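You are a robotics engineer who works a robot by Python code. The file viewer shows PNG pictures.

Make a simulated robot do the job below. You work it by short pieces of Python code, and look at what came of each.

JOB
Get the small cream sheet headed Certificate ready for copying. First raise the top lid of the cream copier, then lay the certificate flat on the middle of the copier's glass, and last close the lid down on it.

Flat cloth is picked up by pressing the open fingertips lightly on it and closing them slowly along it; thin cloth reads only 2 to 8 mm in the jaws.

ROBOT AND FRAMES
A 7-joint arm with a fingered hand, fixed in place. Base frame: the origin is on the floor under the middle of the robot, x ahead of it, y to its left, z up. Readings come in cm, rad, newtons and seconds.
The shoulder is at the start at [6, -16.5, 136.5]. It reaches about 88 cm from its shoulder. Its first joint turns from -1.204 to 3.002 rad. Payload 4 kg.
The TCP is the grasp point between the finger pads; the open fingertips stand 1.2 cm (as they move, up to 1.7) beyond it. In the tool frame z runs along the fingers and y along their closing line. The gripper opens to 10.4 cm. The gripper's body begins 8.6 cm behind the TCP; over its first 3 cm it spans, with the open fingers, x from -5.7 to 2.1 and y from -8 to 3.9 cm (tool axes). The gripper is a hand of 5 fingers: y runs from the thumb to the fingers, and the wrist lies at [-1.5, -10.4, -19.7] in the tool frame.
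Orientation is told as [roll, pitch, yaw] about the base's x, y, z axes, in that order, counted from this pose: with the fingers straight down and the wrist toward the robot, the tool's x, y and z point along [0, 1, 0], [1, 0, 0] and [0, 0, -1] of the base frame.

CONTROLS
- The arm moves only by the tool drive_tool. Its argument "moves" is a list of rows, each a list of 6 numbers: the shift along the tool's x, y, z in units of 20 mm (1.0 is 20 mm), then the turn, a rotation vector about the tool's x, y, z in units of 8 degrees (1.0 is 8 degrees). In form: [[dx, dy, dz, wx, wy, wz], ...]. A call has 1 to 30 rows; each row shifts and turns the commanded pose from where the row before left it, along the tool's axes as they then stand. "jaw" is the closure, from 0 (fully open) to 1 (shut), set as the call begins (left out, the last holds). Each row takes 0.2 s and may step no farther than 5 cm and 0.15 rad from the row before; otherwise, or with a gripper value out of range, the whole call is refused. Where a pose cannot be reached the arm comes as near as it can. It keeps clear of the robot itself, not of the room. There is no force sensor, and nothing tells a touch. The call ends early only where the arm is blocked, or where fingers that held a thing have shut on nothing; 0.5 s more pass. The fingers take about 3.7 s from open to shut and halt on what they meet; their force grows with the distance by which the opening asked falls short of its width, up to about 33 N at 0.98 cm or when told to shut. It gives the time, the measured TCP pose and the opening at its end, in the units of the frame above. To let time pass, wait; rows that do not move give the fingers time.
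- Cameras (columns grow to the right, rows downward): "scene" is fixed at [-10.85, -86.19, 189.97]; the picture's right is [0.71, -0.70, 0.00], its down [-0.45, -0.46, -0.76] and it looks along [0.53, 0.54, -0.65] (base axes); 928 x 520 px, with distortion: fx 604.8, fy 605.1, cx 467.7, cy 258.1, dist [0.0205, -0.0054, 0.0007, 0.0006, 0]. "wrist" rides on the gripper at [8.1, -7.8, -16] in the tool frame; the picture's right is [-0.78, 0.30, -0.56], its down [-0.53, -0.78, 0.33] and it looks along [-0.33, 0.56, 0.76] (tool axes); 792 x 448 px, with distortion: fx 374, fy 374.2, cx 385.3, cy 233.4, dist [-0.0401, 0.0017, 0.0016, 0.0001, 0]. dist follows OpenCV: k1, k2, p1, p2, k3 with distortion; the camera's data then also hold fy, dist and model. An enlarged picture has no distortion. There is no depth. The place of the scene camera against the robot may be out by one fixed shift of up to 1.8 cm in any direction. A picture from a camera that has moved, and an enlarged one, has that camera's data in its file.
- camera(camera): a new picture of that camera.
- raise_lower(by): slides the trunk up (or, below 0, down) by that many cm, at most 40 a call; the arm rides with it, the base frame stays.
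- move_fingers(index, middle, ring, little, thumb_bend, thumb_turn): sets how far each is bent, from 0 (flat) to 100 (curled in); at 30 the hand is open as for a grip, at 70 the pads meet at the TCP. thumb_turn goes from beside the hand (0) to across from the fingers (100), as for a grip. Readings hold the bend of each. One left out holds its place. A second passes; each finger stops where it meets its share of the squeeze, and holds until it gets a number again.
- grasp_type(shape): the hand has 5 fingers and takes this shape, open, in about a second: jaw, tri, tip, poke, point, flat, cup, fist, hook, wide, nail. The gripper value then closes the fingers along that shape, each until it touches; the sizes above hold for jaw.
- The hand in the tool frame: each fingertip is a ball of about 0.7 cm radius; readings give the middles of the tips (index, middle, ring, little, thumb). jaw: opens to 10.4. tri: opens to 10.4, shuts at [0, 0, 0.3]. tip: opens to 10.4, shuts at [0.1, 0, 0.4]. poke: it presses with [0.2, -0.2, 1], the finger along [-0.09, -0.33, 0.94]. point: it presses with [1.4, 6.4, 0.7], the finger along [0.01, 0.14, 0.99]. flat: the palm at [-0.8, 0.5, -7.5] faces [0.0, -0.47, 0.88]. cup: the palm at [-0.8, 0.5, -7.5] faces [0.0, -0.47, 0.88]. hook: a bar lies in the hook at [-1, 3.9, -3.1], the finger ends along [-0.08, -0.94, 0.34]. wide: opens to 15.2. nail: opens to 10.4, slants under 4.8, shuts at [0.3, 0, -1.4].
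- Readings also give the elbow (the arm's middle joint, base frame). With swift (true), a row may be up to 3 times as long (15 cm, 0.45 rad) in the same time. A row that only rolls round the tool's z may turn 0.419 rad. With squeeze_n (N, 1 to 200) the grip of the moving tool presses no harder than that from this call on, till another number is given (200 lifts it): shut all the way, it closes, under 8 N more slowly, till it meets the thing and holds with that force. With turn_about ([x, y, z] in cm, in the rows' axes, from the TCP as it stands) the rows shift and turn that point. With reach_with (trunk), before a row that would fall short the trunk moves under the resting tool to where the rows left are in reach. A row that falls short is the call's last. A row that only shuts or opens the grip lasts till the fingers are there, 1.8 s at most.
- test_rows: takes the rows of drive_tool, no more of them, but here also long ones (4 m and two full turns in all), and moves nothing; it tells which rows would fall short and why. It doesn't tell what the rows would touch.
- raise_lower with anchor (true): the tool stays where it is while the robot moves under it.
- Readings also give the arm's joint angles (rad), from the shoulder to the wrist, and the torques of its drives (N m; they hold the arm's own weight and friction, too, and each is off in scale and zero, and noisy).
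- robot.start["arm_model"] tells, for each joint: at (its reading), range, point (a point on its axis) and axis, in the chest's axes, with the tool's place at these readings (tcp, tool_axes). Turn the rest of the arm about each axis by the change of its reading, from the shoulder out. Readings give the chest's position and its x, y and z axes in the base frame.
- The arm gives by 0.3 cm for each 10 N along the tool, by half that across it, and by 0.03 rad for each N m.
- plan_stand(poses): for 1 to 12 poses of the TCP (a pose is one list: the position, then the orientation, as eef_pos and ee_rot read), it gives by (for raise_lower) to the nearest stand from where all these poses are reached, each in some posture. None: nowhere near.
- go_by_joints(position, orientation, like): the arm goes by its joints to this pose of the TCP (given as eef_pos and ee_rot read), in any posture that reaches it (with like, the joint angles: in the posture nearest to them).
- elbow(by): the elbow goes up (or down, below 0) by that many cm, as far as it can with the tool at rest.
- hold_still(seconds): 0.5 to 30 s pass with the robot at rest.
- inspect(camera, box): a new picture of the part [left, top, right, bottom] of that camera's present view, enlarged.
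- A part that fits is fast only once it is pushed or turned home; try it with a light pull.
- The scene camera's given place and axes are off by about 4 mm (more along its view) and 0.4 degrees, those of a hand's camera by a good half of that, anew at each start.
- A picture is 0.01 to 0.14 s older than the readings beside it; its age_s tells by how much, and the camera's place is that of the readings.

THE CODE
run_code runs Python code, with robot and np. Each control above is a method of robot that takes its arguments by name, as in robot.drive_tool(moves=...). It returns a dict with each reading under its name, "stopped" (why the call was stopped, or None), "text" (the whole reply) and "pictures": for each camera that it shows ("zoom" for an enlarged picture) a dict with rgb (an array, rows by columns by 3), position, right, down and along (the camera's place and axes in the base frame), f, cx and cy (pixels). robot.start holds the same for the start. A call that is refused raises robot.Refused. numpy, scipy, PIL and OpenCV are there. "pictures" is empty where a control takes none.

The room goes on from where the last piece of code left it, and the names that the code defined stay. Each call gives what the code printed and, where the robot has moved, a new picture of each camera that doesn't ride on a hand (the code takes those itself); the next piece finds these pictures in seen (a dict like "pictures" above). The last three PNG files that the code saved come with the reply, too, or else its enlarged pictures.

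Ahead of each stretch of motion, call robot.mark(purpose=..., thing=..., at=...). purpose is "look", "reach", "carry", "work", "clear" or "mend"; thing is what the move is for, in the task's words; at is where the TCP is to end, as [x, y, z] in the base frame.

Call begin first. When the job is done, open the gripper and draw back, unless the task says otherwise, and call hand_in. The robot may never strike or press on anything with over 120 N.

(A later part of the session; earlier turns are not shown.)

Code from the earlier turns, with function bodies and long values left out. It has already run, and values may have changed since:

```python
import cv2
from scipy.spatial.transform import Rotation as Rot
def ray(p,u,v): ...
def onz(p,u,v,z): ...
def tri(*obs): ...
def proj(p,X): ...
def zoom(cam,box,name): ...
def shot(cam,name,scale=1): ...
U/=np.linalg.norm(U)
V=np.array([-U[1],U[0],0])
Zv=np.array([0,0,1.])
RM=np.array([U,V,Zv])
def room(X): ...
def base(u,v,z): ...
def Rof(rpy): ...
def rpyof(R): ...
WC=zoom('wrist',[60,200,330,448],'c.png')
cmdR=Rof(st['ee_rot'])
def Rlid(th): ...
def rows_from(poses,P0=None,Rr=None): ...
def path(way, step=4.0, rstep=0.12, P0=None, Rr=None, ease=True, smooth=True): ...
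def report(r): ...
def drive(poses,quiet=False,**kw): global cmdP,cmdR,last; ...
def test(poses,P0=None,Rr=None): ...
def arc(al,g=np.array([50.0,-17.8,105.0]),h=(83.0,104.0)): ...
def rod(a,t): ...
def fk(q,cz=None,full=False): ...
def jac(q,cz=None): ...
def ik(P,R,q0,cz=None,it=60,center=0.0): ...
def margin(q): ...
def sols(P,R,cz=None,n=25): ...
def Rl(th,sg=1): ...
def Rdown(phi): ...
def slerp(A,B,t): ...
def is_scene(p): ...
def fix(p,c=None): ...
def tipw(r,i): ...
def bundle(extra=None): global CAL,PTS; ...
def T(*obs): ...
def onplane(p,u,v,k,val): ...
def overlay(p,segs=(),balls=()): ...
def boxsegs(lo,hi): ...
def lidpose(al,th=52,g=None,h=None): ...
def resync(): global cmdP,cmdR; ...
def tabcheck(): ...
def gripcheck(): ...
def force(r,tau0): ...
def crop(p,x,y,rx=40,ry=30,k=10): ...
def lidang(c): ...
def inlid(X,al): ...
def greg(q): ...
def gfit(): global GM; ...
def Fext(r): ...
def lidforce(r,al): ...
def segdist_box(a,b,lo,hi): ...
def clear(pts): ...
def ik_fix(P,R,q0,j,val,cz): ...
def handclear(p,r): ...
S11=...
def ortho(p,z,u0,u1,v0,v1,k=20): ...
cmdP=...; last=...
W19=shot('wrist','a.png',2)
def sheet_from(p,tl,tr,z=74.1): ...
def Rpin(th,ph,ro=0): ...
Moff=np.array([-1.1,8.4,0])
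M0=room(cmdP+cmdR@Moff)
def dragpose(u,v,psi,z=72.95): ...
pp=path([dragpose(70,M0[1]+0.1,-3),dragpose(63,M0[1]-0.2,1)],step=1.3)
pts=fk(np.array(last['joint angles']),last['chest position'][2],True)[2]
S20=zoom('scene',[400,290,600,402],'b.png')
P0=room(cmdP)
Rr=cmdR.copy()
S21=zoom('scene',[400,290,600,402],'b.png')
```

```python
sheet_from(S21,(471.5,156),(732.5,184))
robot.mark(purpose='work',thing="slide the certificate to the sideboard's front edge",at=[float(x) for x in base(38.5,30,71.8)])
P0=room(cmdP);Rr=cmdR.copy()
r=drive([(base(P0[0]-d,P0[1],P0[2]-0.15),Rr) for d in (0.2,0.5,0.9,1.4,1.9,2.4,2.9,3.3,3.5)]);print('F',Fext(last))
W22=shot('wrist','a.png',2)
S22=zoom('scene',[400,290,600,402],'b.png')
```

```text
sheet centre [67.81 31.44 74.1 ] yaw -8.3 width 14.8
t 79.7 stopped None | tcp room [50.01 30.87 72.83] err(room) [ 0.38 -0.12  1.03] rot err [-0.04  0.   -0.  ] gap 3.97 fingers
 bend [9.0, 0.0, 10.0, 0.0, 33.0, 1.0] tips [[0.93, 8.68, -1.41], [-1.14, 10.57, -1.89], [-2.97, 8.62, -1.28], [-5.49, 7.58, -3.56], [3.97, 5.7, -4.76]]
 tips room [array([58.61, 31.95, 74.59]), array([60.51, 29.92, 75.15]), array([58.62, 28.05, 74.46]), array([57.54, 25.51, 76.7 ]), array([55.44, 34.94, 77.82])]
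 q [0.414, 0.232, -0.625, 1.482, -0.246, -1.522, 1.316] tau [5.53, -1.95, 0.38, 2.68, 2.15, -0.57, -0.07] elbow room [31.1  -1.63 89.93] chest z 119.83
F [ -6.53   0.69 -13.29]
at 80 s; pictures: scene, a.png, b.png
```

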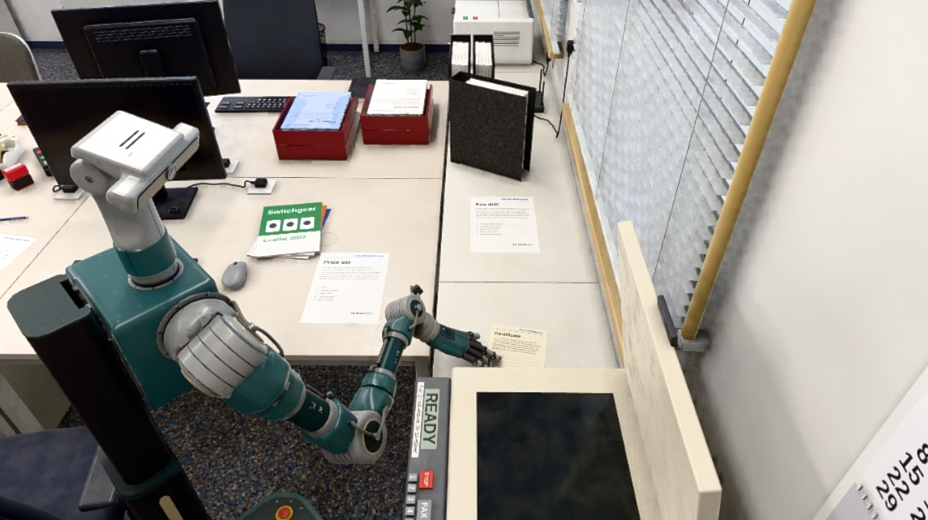

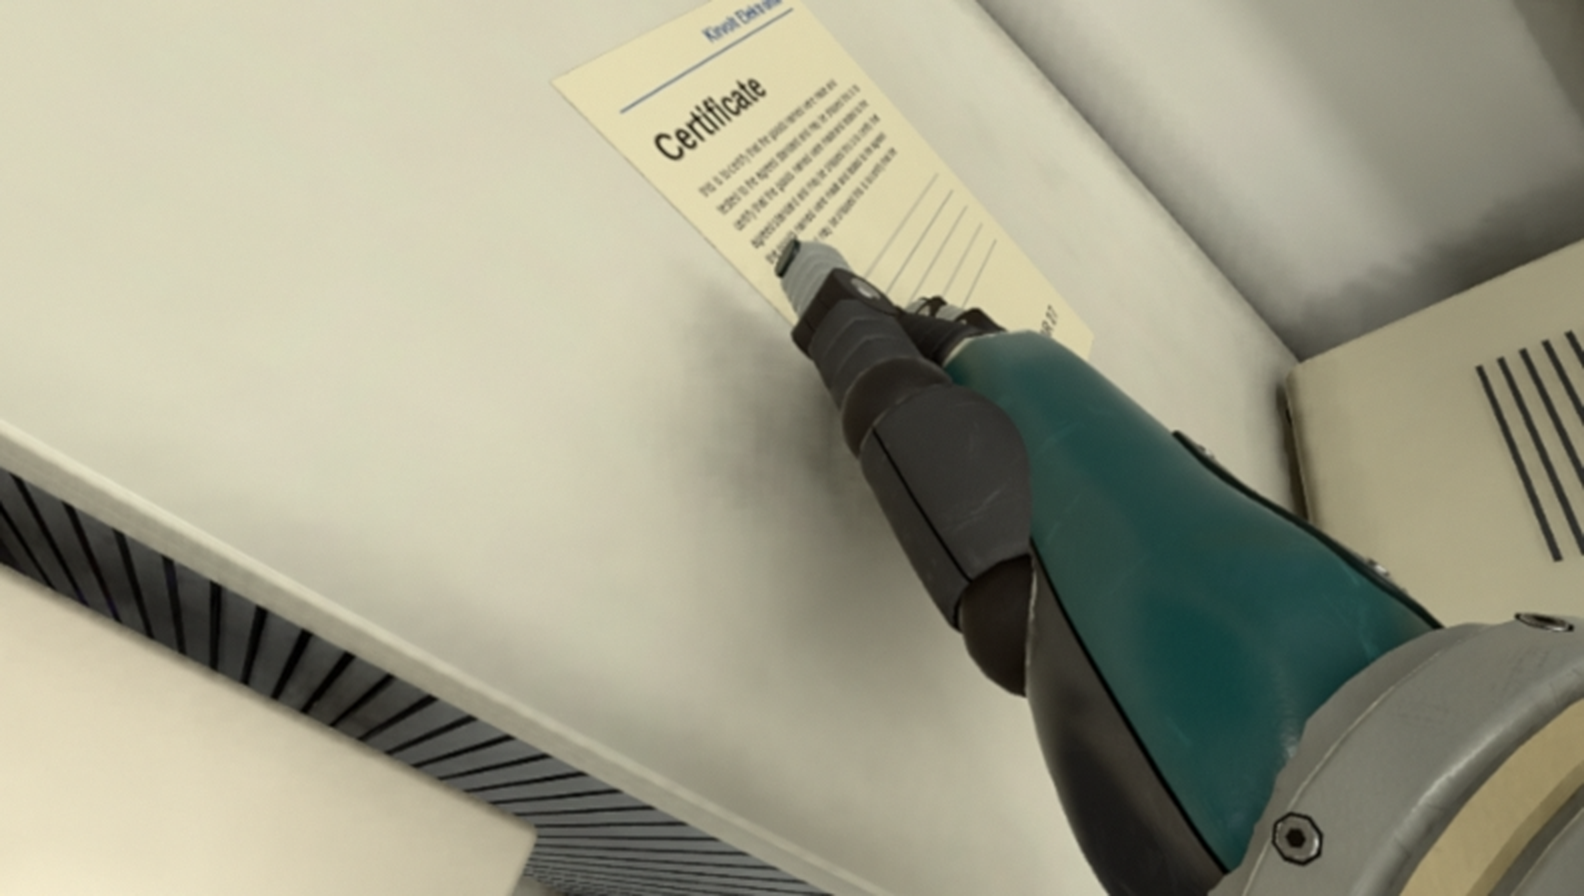

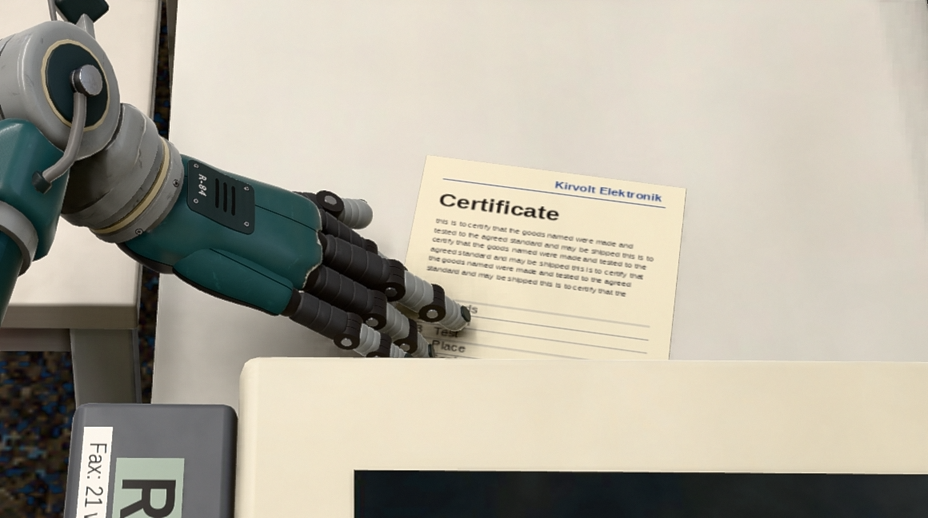

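```python
c,e=sheet_from(S22,(427,155.5),(686.5,187.5))
print('edge',onplane(W22,0,209,2,74.05),onplane(W22,200,320,2,74.05),onplane(W22,436,446,2,74.05),'desk corner',onplane(W22,269,415,2,72.2))
Moff=np.array([-1.1,8.8,0])
pp=path([(cmdP+np.array([0,0,2.4]),cmdR),dragpose(64,32,-1,74.8),dragpose(69.5,33.5,-2,74.0)],step=2.2)+[dragpose(69.5,33.5,-2,z_) for z_ in (73.2,72.5,72.0,71.75)]
r=drive(pp);print('F',Fext(last))
pp=path([dragpose(60.5,31.4,0,71.75)],step=0.55)
r=drive(pp);print('F',Fext(last))
pts=fk(np.array(last['joint angles']),last['chest position'][2],True)[2];print('clear',clear(pts))
W23=shot('wrist','a.png',2)
S23=zoom('scene',[400,290,600,402],'b.png')
```

```text
sheet centre [65.01 31.35 74.1 ] yaw -9.6 width 14.76
edge [44.85 44.85 74.05] [44.76 37.98 74.05] [44.54 26.3  74.05] desk corner [43.17 33.57 72.2 ]
t 83.0 stopped None | tcp room [60.75 34.95 73.03] err(room) [0.   0.04 1.28] rot err [-0.04  0.    0.01] gap 4.03 fingers
 bend [11.0, 0.0, 13.0, 0.0, 33.0, 5.0] tips [[0.73, 8.43, -1.25], [-1.14, 10.57, -1.89], [-3.07, 8.35, -1.08], [-5.49, 7.58, -3.56], [3.97, 5.7, -4.76]]
 tips room [array([69.13, 35.32, 74.66]), array([71.16, 33.36, 75.39]), array([68.9 , 31.53, 74.47]), array([67.92, 29.14, 76.91]), array([66.39, 38.67, 78.06])]
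 q [0.684, 0.148, -0.546, 0.979, -0.215, -1.293, 1.272] tau [9.25, 1.72, 1.89, 0.99, 1.26, 0.1, -0.09] elbow room [34.67  5.17 94.94] chest z 119.96
F [  2.28   3.03 -18.49]
t 87.0 stopped None | tcp room [52.14 32.48 72.78] err(room) [ 0.44 -0.02  1.03] rot err [-0.04  0.   -0.  ] gap 3.95 fingers
 bend [9.0, 0.0, 11.0, 0.0, 33.0, 3.0] tips [[0.85, 8.65, -1.36], [-1.14, 10.57, -1.89], [-2.96, 8.51, -1.31], [-5.49, 7.58, -3.56], [3.97, 5.7, -4.76]]
 tips room [array([60.73, 33.35, 74.47]), array([62.63, 31.37, 75.07]), array([60.6 , 29.54, 74.4 ]), array([59.6, 27. , 76.6]), array([57.64, 36.45, 77.77])]
 q [0.475, 0.199, -0.604, 1.377, -0.243, -1.484, 1.304] tau [6.03, -0.75, 1.27, 2.59, 2.07, -0.92, -0.09] elbow room [31.84  0.17 91.1 ] chest z 119.83
F [ -6.28  -0.89 -12.85]
clear 12.1
at 87 s; pictures: scene, a.png, b.png
```

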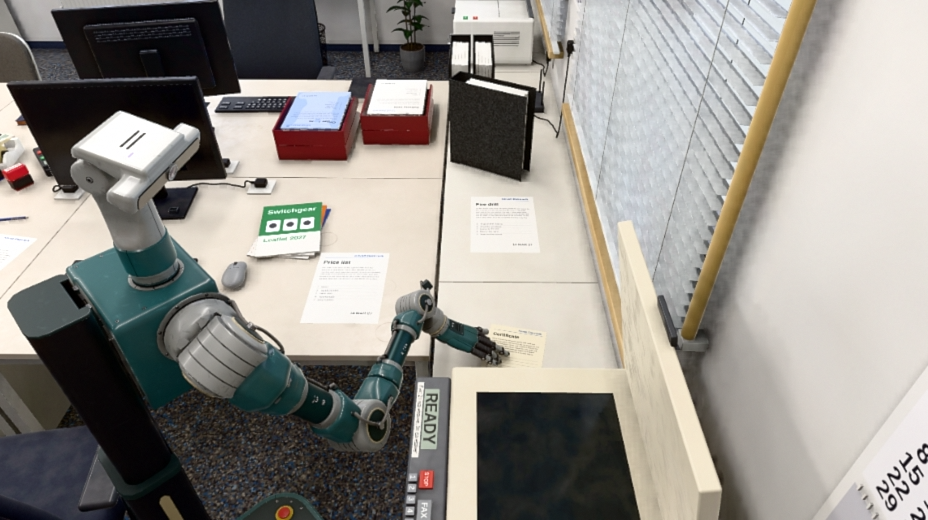

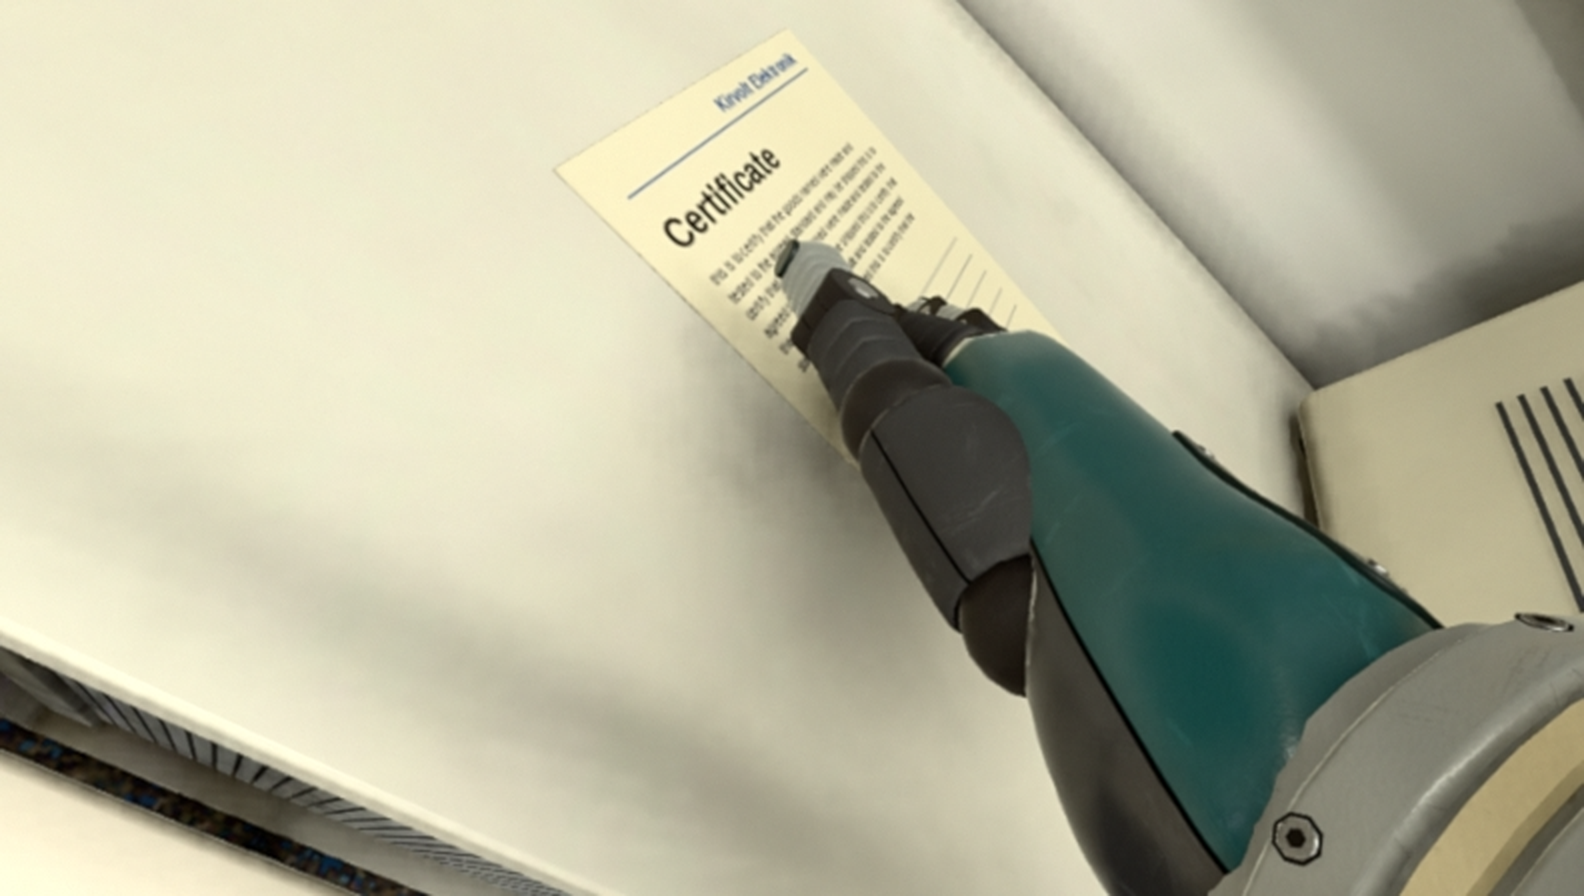

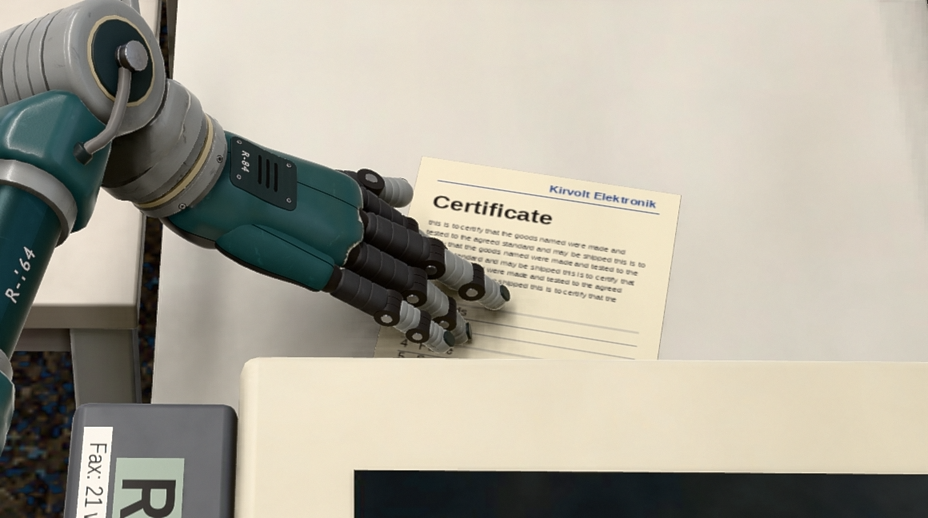

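```python
from scipy.ndimage import map_coordinates,gaussian_filter
def projN(p,X):
    f=fix(p);X=X@RM-f['position'];c=np.stack([X@f['right'],X@f['down'],X@f['along']],-1)
    if p.get('dist') is not None:
        K=np.array([[p['f'],0,p['cx']],[0,p['fy'],p['cy']],[0,0,1]]);return cv2.projectPoints(c.reshape(-1,3),np.zeros(3),np.zeros(3),K,np.array(p['dist']))[0].reshape(*c.shape[:-1],2)
    return np.stack([p['cx']+p['f']*c[...,0]/c[...,2],p['cy']+p['f']*c[...,1]/c[...,2]],-1)
def patch(p,pose,z=74.1,xs=np.arange(-8.4,8.4,0.1),ys=np.arange(11.6,4.5,-0.1)):
    a=np.radians(pose[2]);xx,yy=np.meshgrid(xs,ys)
    X=np.stack([pose[0]+xx*np.cos(a)-yy*np.sin(a),pose[1]+xx*np.sin(a)+yy*np.cos(a),np.full_like(xx,z)],-1)
    m=projN(p,X).astype('f4');return cv2.remap(p['rgb'],m[...,0],m[...,1],cv2.INTER_LINEAR)
def feat(im):
    im=im.astype('f4');g=im.mean(2);y=(im[...,0]+im[...,1])/2-im[...,2]
    return np.dstack([np.clip(g-cv2.GaussianBlur(g,(0,0),5),-40,40),3*np.clip(y-cv2.GaussianBlur(y,(0,0),8),-12,12)])
TEMPL=feat(patch(S22,(65.01,31.35,-9.6)))
def track(p,pose,z=74.1,R_=8):
    best=None
    for da in np.arange(-12,12.1,0.5):
        big=feat(patch(p,(pose[0],pose[1],pose[2]+da),z,np.arange(-8.4-R_,8.4+R_,0.1),np.arange(11.6+4,4.5-4,-0.1)))
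        m=cv2.matchTemplate(big,TEMPL,cv2.TM_CCOEFF_NORMED);_,mx,_,loc=cv2.minMaxLoc(m)
        if best is None or mx>best[0]:best=(mx,loc,da)
    mx,loc,da=best;a=np.radians(pose[2]+da);dx=loc[0]*0.1-R_;dy=4-loc[1]*0.1
    out=np.array([pose[0]+dx*np.cos(a)-dy*np.sin(a),pose[1]+dx*np.sin(a)+dy*np.cos(a),pose[2]+da]);print('SHEET',out,'score',round(mx,2));return out
SP=track(S23,(65.01,31.35,-9.6))
P0=room(cmdP);Rr=cmdR.copy()
r=drive([(base(P0[0]-d,P0[1],P0[2]),Rr) for d in np.arange(1,9)*0.25]);print('F',Fext(last))
S24=zoom('scene',[400,290,600,402],'b.png');SP=track(S24,SP)
```

```text
SHEET [ 64.44  31.05 -11.1 ] score 0.87
t 89.1 stopped None | tcp room [49.96 32.44 72.79] err(room) [ 0.26 -0.06  1.04] rot err [-0.04  0.   -0.  ] gap 3.93 fingers
 bend [9.0, 0.0, 10.0, 0.0, 33.0, 2.0] tips [[0.85, 8.65, -1.36], [-1.14, 10.57, -1.89], [-3.07, 8.54, -1.3], [-5.49, 7.58, -3.56], [3.97, 5.7, -4.76]]
 tips room [array([58.55, 33.31, 74.5 ]), array([60.45, 31.32, 75.1 ]), array([58.45, 29.39, 74.42]), array([57.4 , 26.96, 76.63]), array([55.46, 36.41, 77.79])]
 q [0.442, 0.187, -0.618, 1.424, -0.271, -1.52, 1.323] tau [6.63, -2.3, 0.72, 2.18, 2.14, -0.59, -0.1] elbow room [30.76 -0.24 90.22] chest z 119.83
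F [ -5.78   0.77 -13.88]
SHEET [ 64.13  31.02 -12.1 ] score 0.91
at 89 s; pictures: scene, b.png
```

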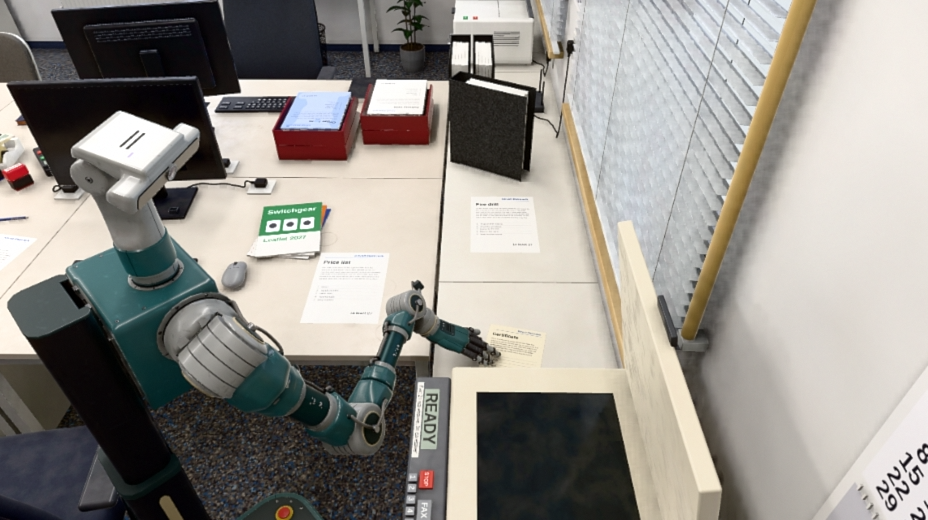

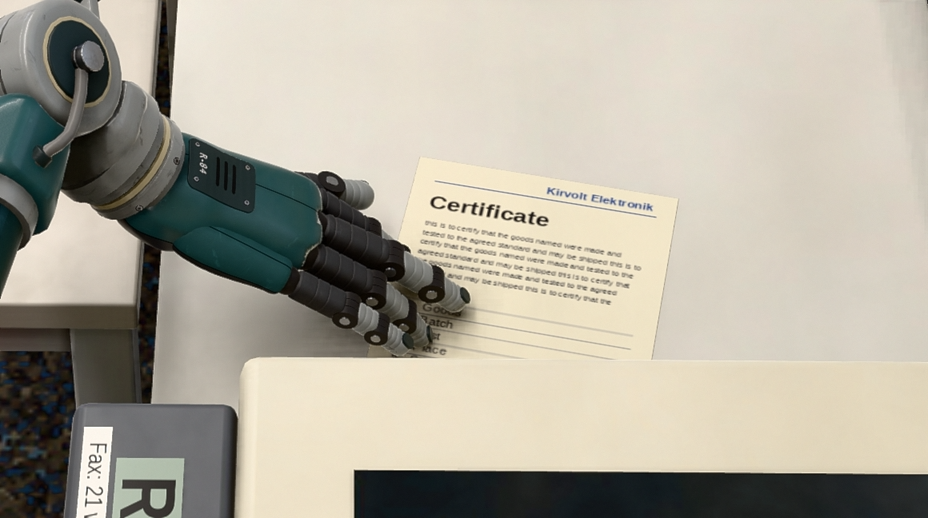

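```python
def local(pose,X):
    a=np.radians(pose[2]);d=np.array(X[:2])-pose[:2];return np.array([d[0]*np.cos(a)+d[1]*np.sin(a),-d[0]*np.sin(a)+d[1]*np.cos(a)])
def glob(pose,x,y):
    a=np.radians(pose[2]);return np.array([pose[0]+x*np.cos(a)-y*np.sin(a),pose[1]+x*np.sin(a)+y*np.cos(a)])
Moff=np.array([-1.1,8.3,0])
M=glob(SP,8.6,0.8)
robot.mark(purpose='mend',thing='far edge of the certificate',at=[float(x) for x in dragpose(*M,-12,72)[0]])
pp=path([(cmdP+np.array([0,0,2.5]),cmdR),dragpose(66,31,-6,74.8),dragpose(*M,-12,74.0)],step=2.5)+[dragpose(*M,-12,z_) for z_ in (73.2,72.6,72.2)]
r=drive(pp);print('F',Fext(last))
pts=fk(np.array(last['joint angles']),last['chest position'][2],True)[2];print('clear',clear(pts))
robot.mark(purpose='work',thing="slide the certificate to the sideboard's front edge",at=[float(x) for x in base(46.5,33,72)])
pp=path([dragpose(M[0]-5.5,M[1]+0.7,-11,71.9)],step=0.42)
r=drive(pp);print('F',Fext(last))
S25=zoom('scene',[400,290,600,402],'b.png');SP=track(S25,SP)
print('tips local',[local(SP,room(tipw(last,i))) for i in (0,2)])
W25=shot('wrist','a.png',2)
```

```text
t 92.5 stopped None | tcp room [64.66 32.7  73.22] err(room) [-0.15 -0.1   1.02] rot err [-0.03 -0.    0.01] gap 3.96 fingers
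 bend [13.0, 0.0, 14.0, 0.0, 33.0, 5.0] tips [[0.83, 8.32, -1.25], [-1.14, 10.57, -1.89], [-2.96, 8.19, -1.16], [-5.49, 7.58, -3.56], [3.97, 5.7, -4.76]]
 tips room [array([72.94, 31.75, 74.68]), array([74.7 , 29.35, 75.39]), array([72.  , 28.07, 74.6 ]), array([70.81, 25.75, 76.99]), array([70.96, 35.4 , 78.11])]
 q [0.771, 0.145, -0.492, 0.815, -0.22, -1.306, 1.351] tau [13.82, 1.05, 1.81, 2.83, 0.44, 0.17, -0.05] elbow room [36.34  6.95 97.08] chest z 119.96
F [  1.56   1.81 -11.47]
clear 9.1
t 95.9 stopped None | tcp room [59.54 33.16 72.65] err(room) [ 0.27 -0.2   0.75] rot err [-0.03 -0.   -0.  ] gap 3.66 fingers
 bend [11.0, 0.0, 8.0, 0.0, 32.0, 0.0] tips [[0.99, 8.56, -1.79], [-1.14, 10.57, -1.89], [-3.07, 8.93, -1.63], [-5.49, 7.58, -3.56], [3.97, 5.7, -4.76]]
 tips room [array([68.09, 32.54, 74.66]), array([69.66, 30.07, 74.82]), array([67.69, 28.48, 74.52]), array([65.86, 26.38, 76.42]), array([65.77, 36.03, 77.54])]
 q [0.651, 0.134, -0.515, 1.026, -0.258, -1.417, 1.374] tau [11.71, -1.45, 1.45, 3.24, 1.27, -0.32, -0.01] elbow room [34.04  5.03 94.43] chest z 119.95
F [ -3.57   1.35 -10.34]
SHEET [ 60.89  32.35 -19.1 ] score 0.29
tips local [array([6.74, 2.54]), array([ 7.7 , -1.43])]
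at 96 s; pictures: scene, b.png, a.png
```

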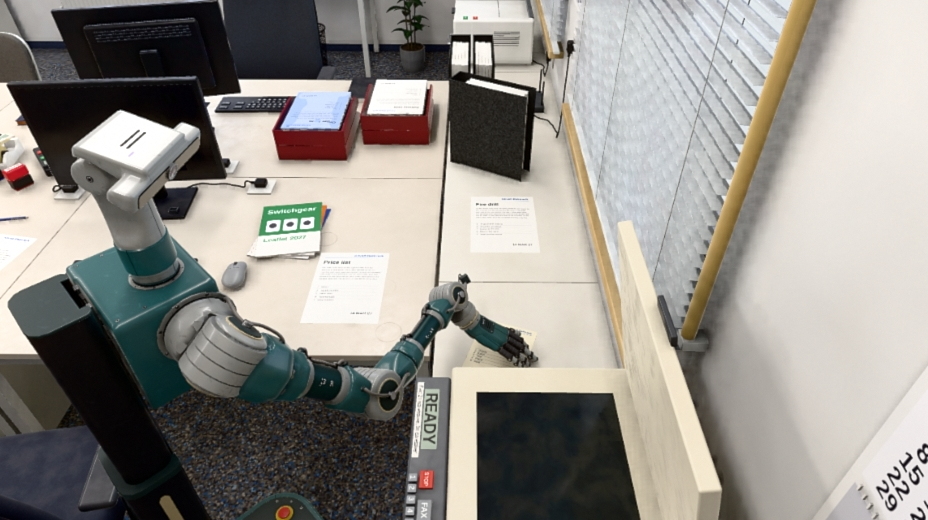

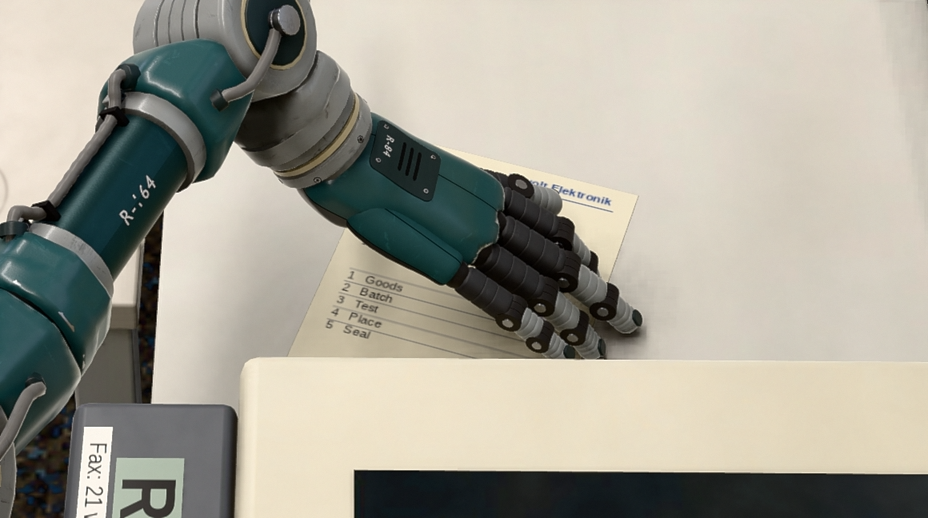

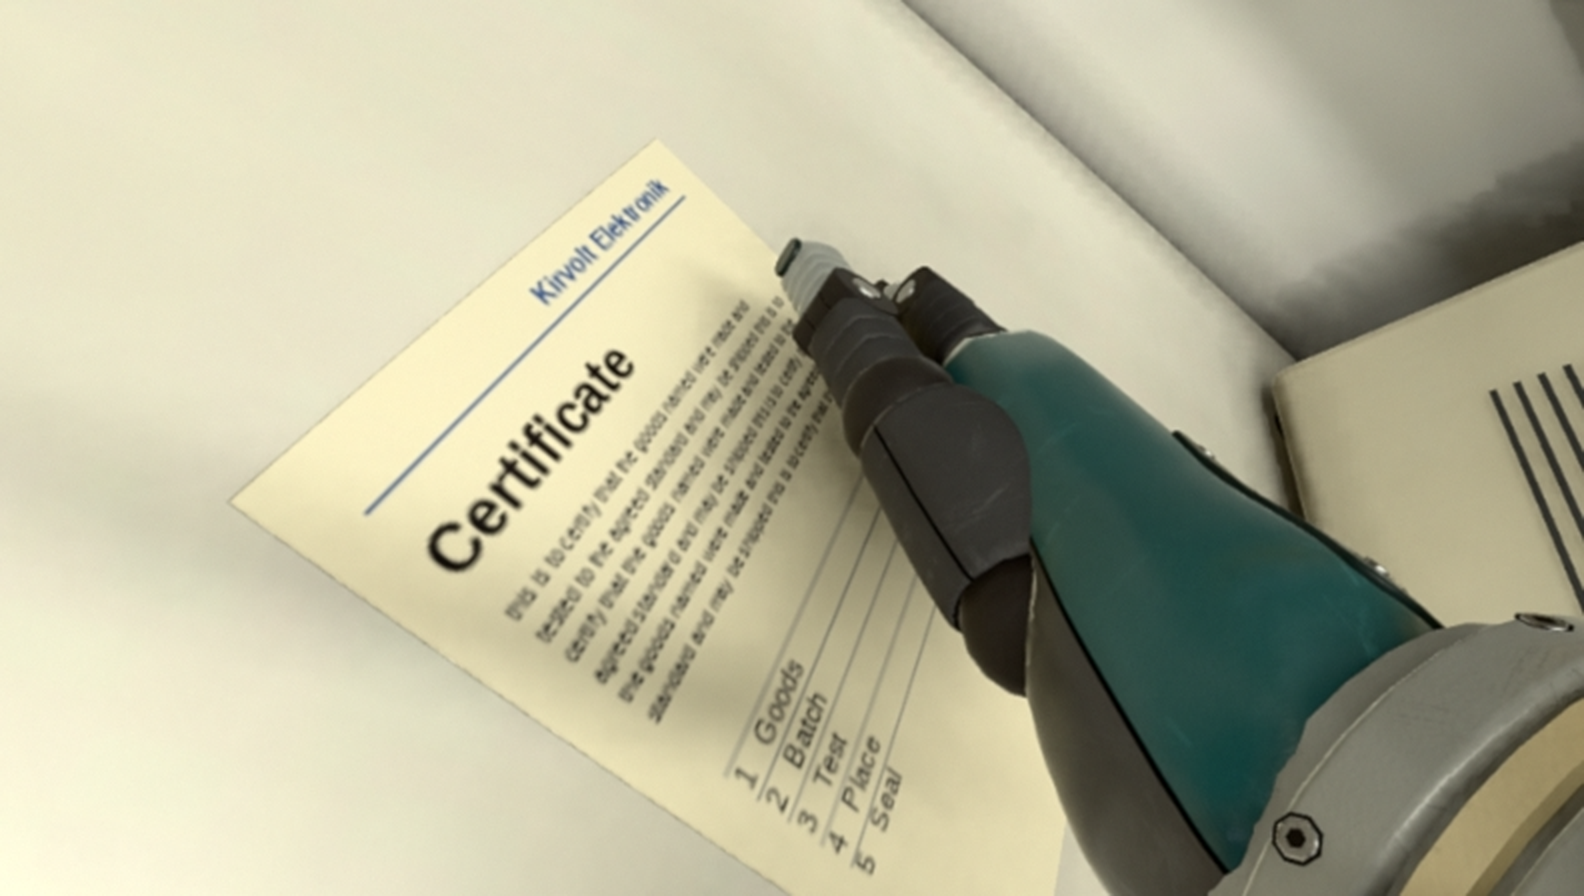

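```python
c,e=sheet_from(W25,(114.7,250.5),(328.5,69));SP=np.array([c[0],c[1],np.degrees(np.arctan2(e[1],e[0]))])
print('tips local',[local(SP,room(tipw(last,i))) for i in (0,2)])
M=glob(SP,8.7,4.3);print(M)
Moff=np.array([-1.1,6.5,0])
robot.mark(purpose='mend',thing='far edge of the certificate',at=[float(x) for x in dragpose(*M,-12,73.5)[0]])
pp=path([(cmdP+np.array([0,0,2.5]),cmdR),dragpose(*M,-12,78.3)],step=2.2)
t=test(pp)
if 'every row is in reach' in t:
    r=drive(pp)
    r=robot.move_fingers(index=24,ring=28);last=r;report(r)
    pts=fk(np.array(last['joint angles']),last['chest position'][2]-5,True)[2];print('clear',clear(pts))
    print('tips local',[local(SP,room(tipw(last,i))) for i in (0,2)])
    S26=zoom('scene',[400,290,600,402],'b.png')
```

```text
sheet centre [60.85 32.15 74.1 ] yaw -19.2 width 14.86
tips local [array([6.71, 2.76]), array([ 7.67, -1.2 ])]
[70.48 33.34]
every row is in reach
fingertips at the last pose, as now bent (base frame): [[76.4, -26.4, 80.3], [75.9, -29.2, 80.4], [73.3, -28.8, 80.1], [70.5, -29.1, 82.1], [77.4, -22.3, 83.2]]
t 98.2 stopped None | tcp room [64.37 35.57 78.37] err(room) [ 0.02 -0.2   0.07] rot err [ 0. -0. -0.] gap 3.58 fingers
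 bend [12.0, 0.0, 15.0, 0.0, 32.0, 0.0] tips [[0.95, 8.52, -1.82], [-1.14, 10.57, -1.89], [-3.02, 7.95, -0.85], [-5.49, 7.58, -3.56], [3.97, 5.7, -4.76]]
 tips room [array([72.9 , 34.75, 80.18]), array([74.48, 32.28, 80.25]), array([71.53, 30.98, 79.21]), array([70.66, 28.64, 81.92]), array([70.76, 38.29, 83.12])]
 q [0.845, 0.12, -0.489, 0.859, -0.187, -1.421, 1.297] tau [20.3, 0.07, 1.89, 6.26, -0.91, 0.35, -0.09] elbow room [36.93  8.61 98.88] chest z 120.03
t 99.4 stopped None | tcp room [64.36 35.59 78.38] err(room) [ 0.01 -0.18  0.08] rot err [ 0. -0. -0.] gap 4.33 fingers
 bend [25.0, 0.0, 28.0, 0.0, 33.0, 5.0] tips [[0.73, 6.52, -0.05], [-1.14, 10.57, -1.89], [-2.8, 6.32, -0.18], [-5.49, 7.58, -3.56], [3.97, 5.7, -4.76]]
 tips room [array([70.89, 34.97, 78.42]), array([74.47, 32.31, 80.26]), array([69.97, 31.55, 78.55]), array([70.65, 28.66, 81.93]), array([70.76, 38.31, 83.13])]
 q [0.845, 0.12, -0.489, 0.86, -0.187, -1.421, 1.297] tau [19.55, 0.89, 1.98, 6.28, -0.83, 0.25, -0.11] elbow room [36.93  8.61 98.88] chest z 120.03
clear 9.7
tips local [array([8.56, 5.97]), array([8.81, 2.45])]
at 99 s; pictures: scene, b.png
```

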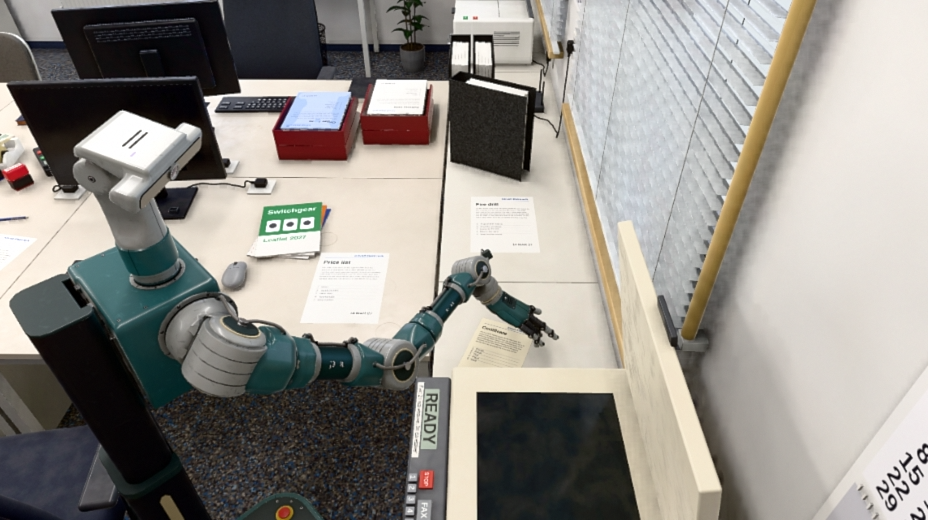

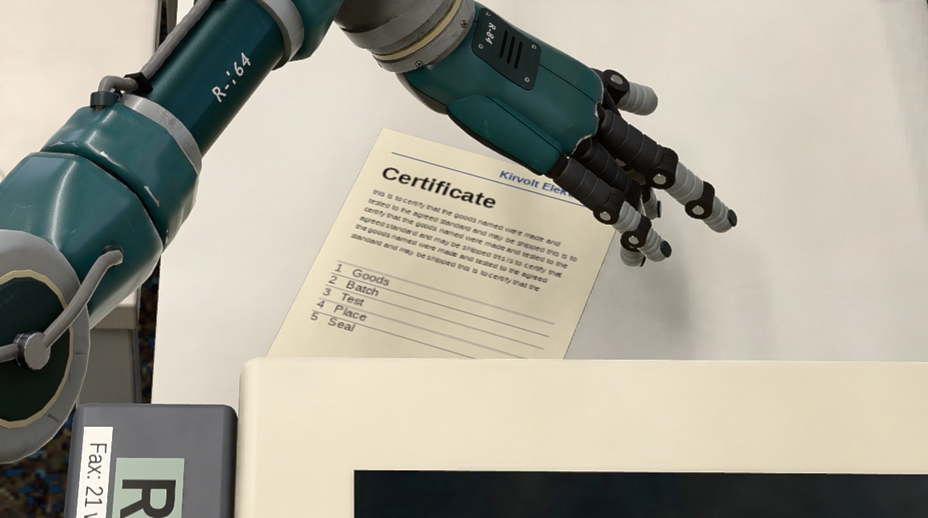

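```python
r=robot.raise_lower(by=-3.8);last=r;cmdP=cmdP+np.array([0,0,-3.8])
def dragpose(u,v,psi,z,ro=0.045):
    Rr=Rdown(psi)@Rot.from_rotvec([0,ro,0]).as_matrix();return base(u,v,z)-Rr@Moff,Rr
robot.mark(purpose='work',thing="slide the certificate to the sideboard's front edge",at=[float(x) for x in base(48.5,33,73.4)])
pre=[dragpose(M[0],M[1],-12,74.0,0.025),dragpose(M[0]-0.1,M[1],-12,73.55),dragpose(M[0]-0.3,M[1],-12,73.3)]
pp=pre+path([dragpose(M[0]-7,M[1],-7,73.25)],step=0.42,P0=pre[-1][0],Rr=pre[-1][1])
r=drive(pp);print('F',Fext(last))
S27=zoom('scene',[400,290,600,402],'b.png')
W27=shot('wrist','a.png',2);SP=track(W27,SP+[-4,0,0])
print('tips local',[local(SP,room(tipw(last,i))) for i in (0,2)])
```

```text
t 105.0 stopped None | tcp room [57.47 35.08 73.92] err(room) [ 0.31 -0.14  0.62] rot err [-0.03  0.   -0.  ] gap 4.3 fingers
 bend [18.0, 0.0, 17.0, 0.0, 33.0, 5.0] tips [[0.42, 7.51, -0.5], [-1.14, 10.57, -1.89], [-1.92, 7.56, -0.45], [-5.49, 7.58, -3.56], [3.97, 5.7, -4.76]]
 tips room [array([64.96, 34.57, 74.63]), array([67.77, 32.59, 76.03]), array([64.73, 32.24, 74.48]), array([64.22, 28.57, 77.43]), array([63.46, 38.13, 79.  ])]
 q [0.637, 0.154, -0.527, 1.23, -0.22, -1.518, 1.314] tau [10.82, -1.8, 1.31, 3.88, 1.13, -0.45, -0.07] elbow room [33.97  4.22 90.08] chest z 116.02
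F [-4.5   0.75 -8.96]
SHEET [ 56.83  32.46 -15.72] score 0.9
tips local [array([7.26, 4.23]), array([7.66, 1.93])]
at 105 s; pictures: scene, b.png, a.png
```

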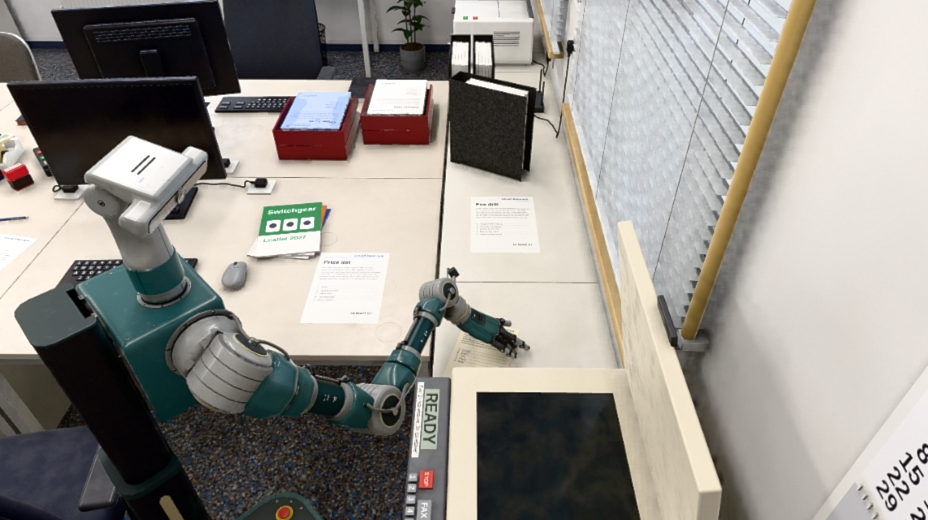

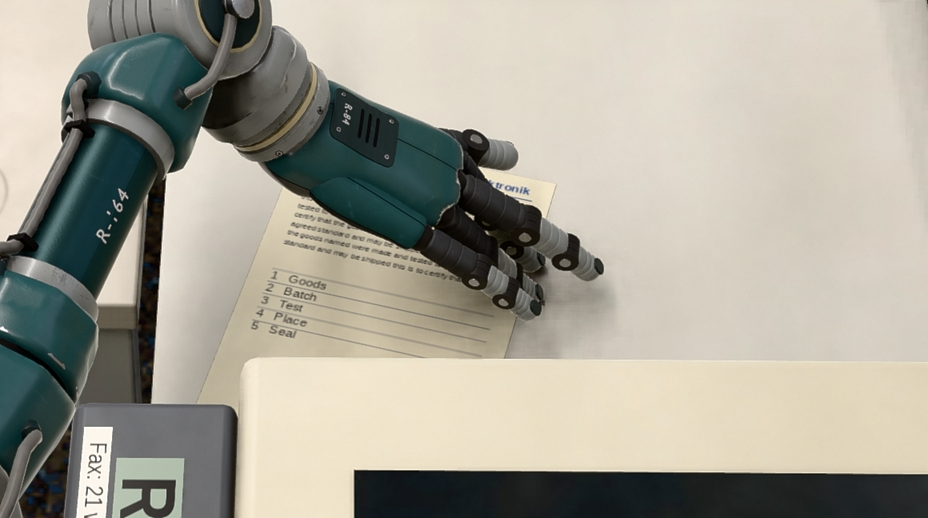

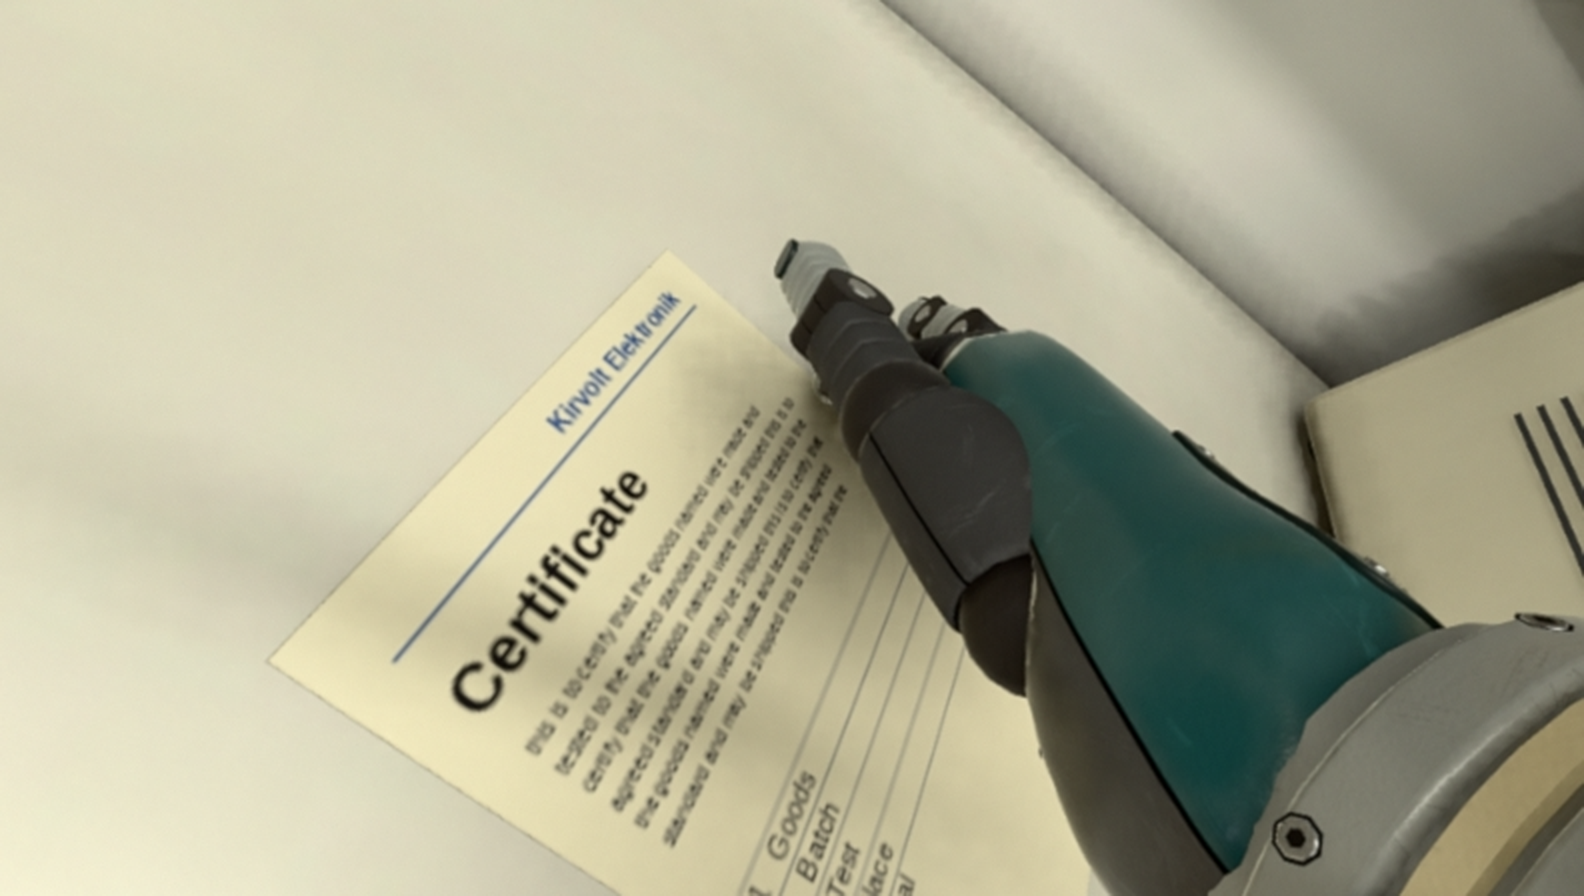

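```python
pp=path([dragpose(M[0]-12,M[1]+0.2,-6,73.1)],step=0.42)
r=drive(pp);print('F',Fext(last))
W28=shot('wrist','a.png',2);SP=track(W28,SP+[-4,0,0])
tl=[local(SP,room(tipw(last,i))) for i in (0,2)];print('tips local',tl)
if tl[1][0]>7.3:
    d=SP[0]-48.0
    pp=path([dragpose(M[0]-12-d,M[1]+0.2,-6,73.1)],step=0.42)
    r=drive(pp);print('F',Fext(last))
    W28=shot('wrist','a.png',2);SP=track(W28,SP+[-d,0,0])
    tl=[local(SP,room(tipw(last,i))) for i in (0,2)];print('tips local',tl)
S28=zoom('scene',[370,290,570,402],'b.png')
```

```text
t 108.0 stopped None | tcp room [52.38 35.32 73.89] err(room) [0.25 0.01 0.74] rot err [-0.03 -0.    0.  ] gap 4.29 fingers
 bend [16.0, 0.0, 16.0, 0.0, 33.0, 5.0] tips [[0.35, 7.76, -0.77], [-1.14, 10.57, -1.89], [-1.62, 7.59, -0.52], [-5.49, 7.58, -3.56], [3.97, 5.7, -4.76]]
 tips room [array([60.1 , 34.79, 74.9 ]), array([62.69, 32.95, 76.03]), array([59.73, 32.86, 74.56]), array([59.19, 28.89, 77.42]), array([58.31, 38.44, 78.99])]
 q [0.565, 0.134, -0.579, 1.361, -0.255, -1.607, 1.358] tau [10.34, -1.4, 1.38, 3.15, 1.25, -0.38, -0.03] elbow room [32.47  3.75 88.22] chest z 116.06
F [ -3.24   1.04 -10.62]
SHEET [ 52.06  34.05 -16.72] score 0.91
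tips local [array([7.49, 3.02]), array([7.69, 1.06])]
t 110.7 stopped None | tcp room [48.29 35.34 73.71] err(room) [0.22 0.03 0.56] rot err [-0.03 -0.    0.01] gap 4.29 fingers
 bend [16.0, 0.0, 15.0, 0.0, 33.0, 5.0] tips [[0.35, 7.76, -0.77], [-1.14, 10.57, -1.89], [-1.57, 7.71, -0.59], [-5.49, 7.58, -3.56], [3.97, 5.7, -4.76]]
 tips room [array([56.01, 34.79, 74.72]), array([58.6 , 32.95, 75.85]), array([55.75, 32.89, 74.45]), array([55.09, 28.9 , 77.24]), array([54.23, 38.45, 78.8 ])]
 q [0.511, 0.103, -0.614, 1.445, -0.302, -1.677, 1.391] tau [9.26, -3.12, 1.33, 3.7, 1.36, -0.12, -0.08] elbow room [30.53  3.16 87.19] chest z 116.11
F [ -3.88   1.97 -10.27]
SHEET [ 48.47  35.16 -18.22] score 0.83
tips local [array([7.28, 2.  ]), array([7.63, 0.12])]
at 111 s; pictures: scene, a.png, b.png
```

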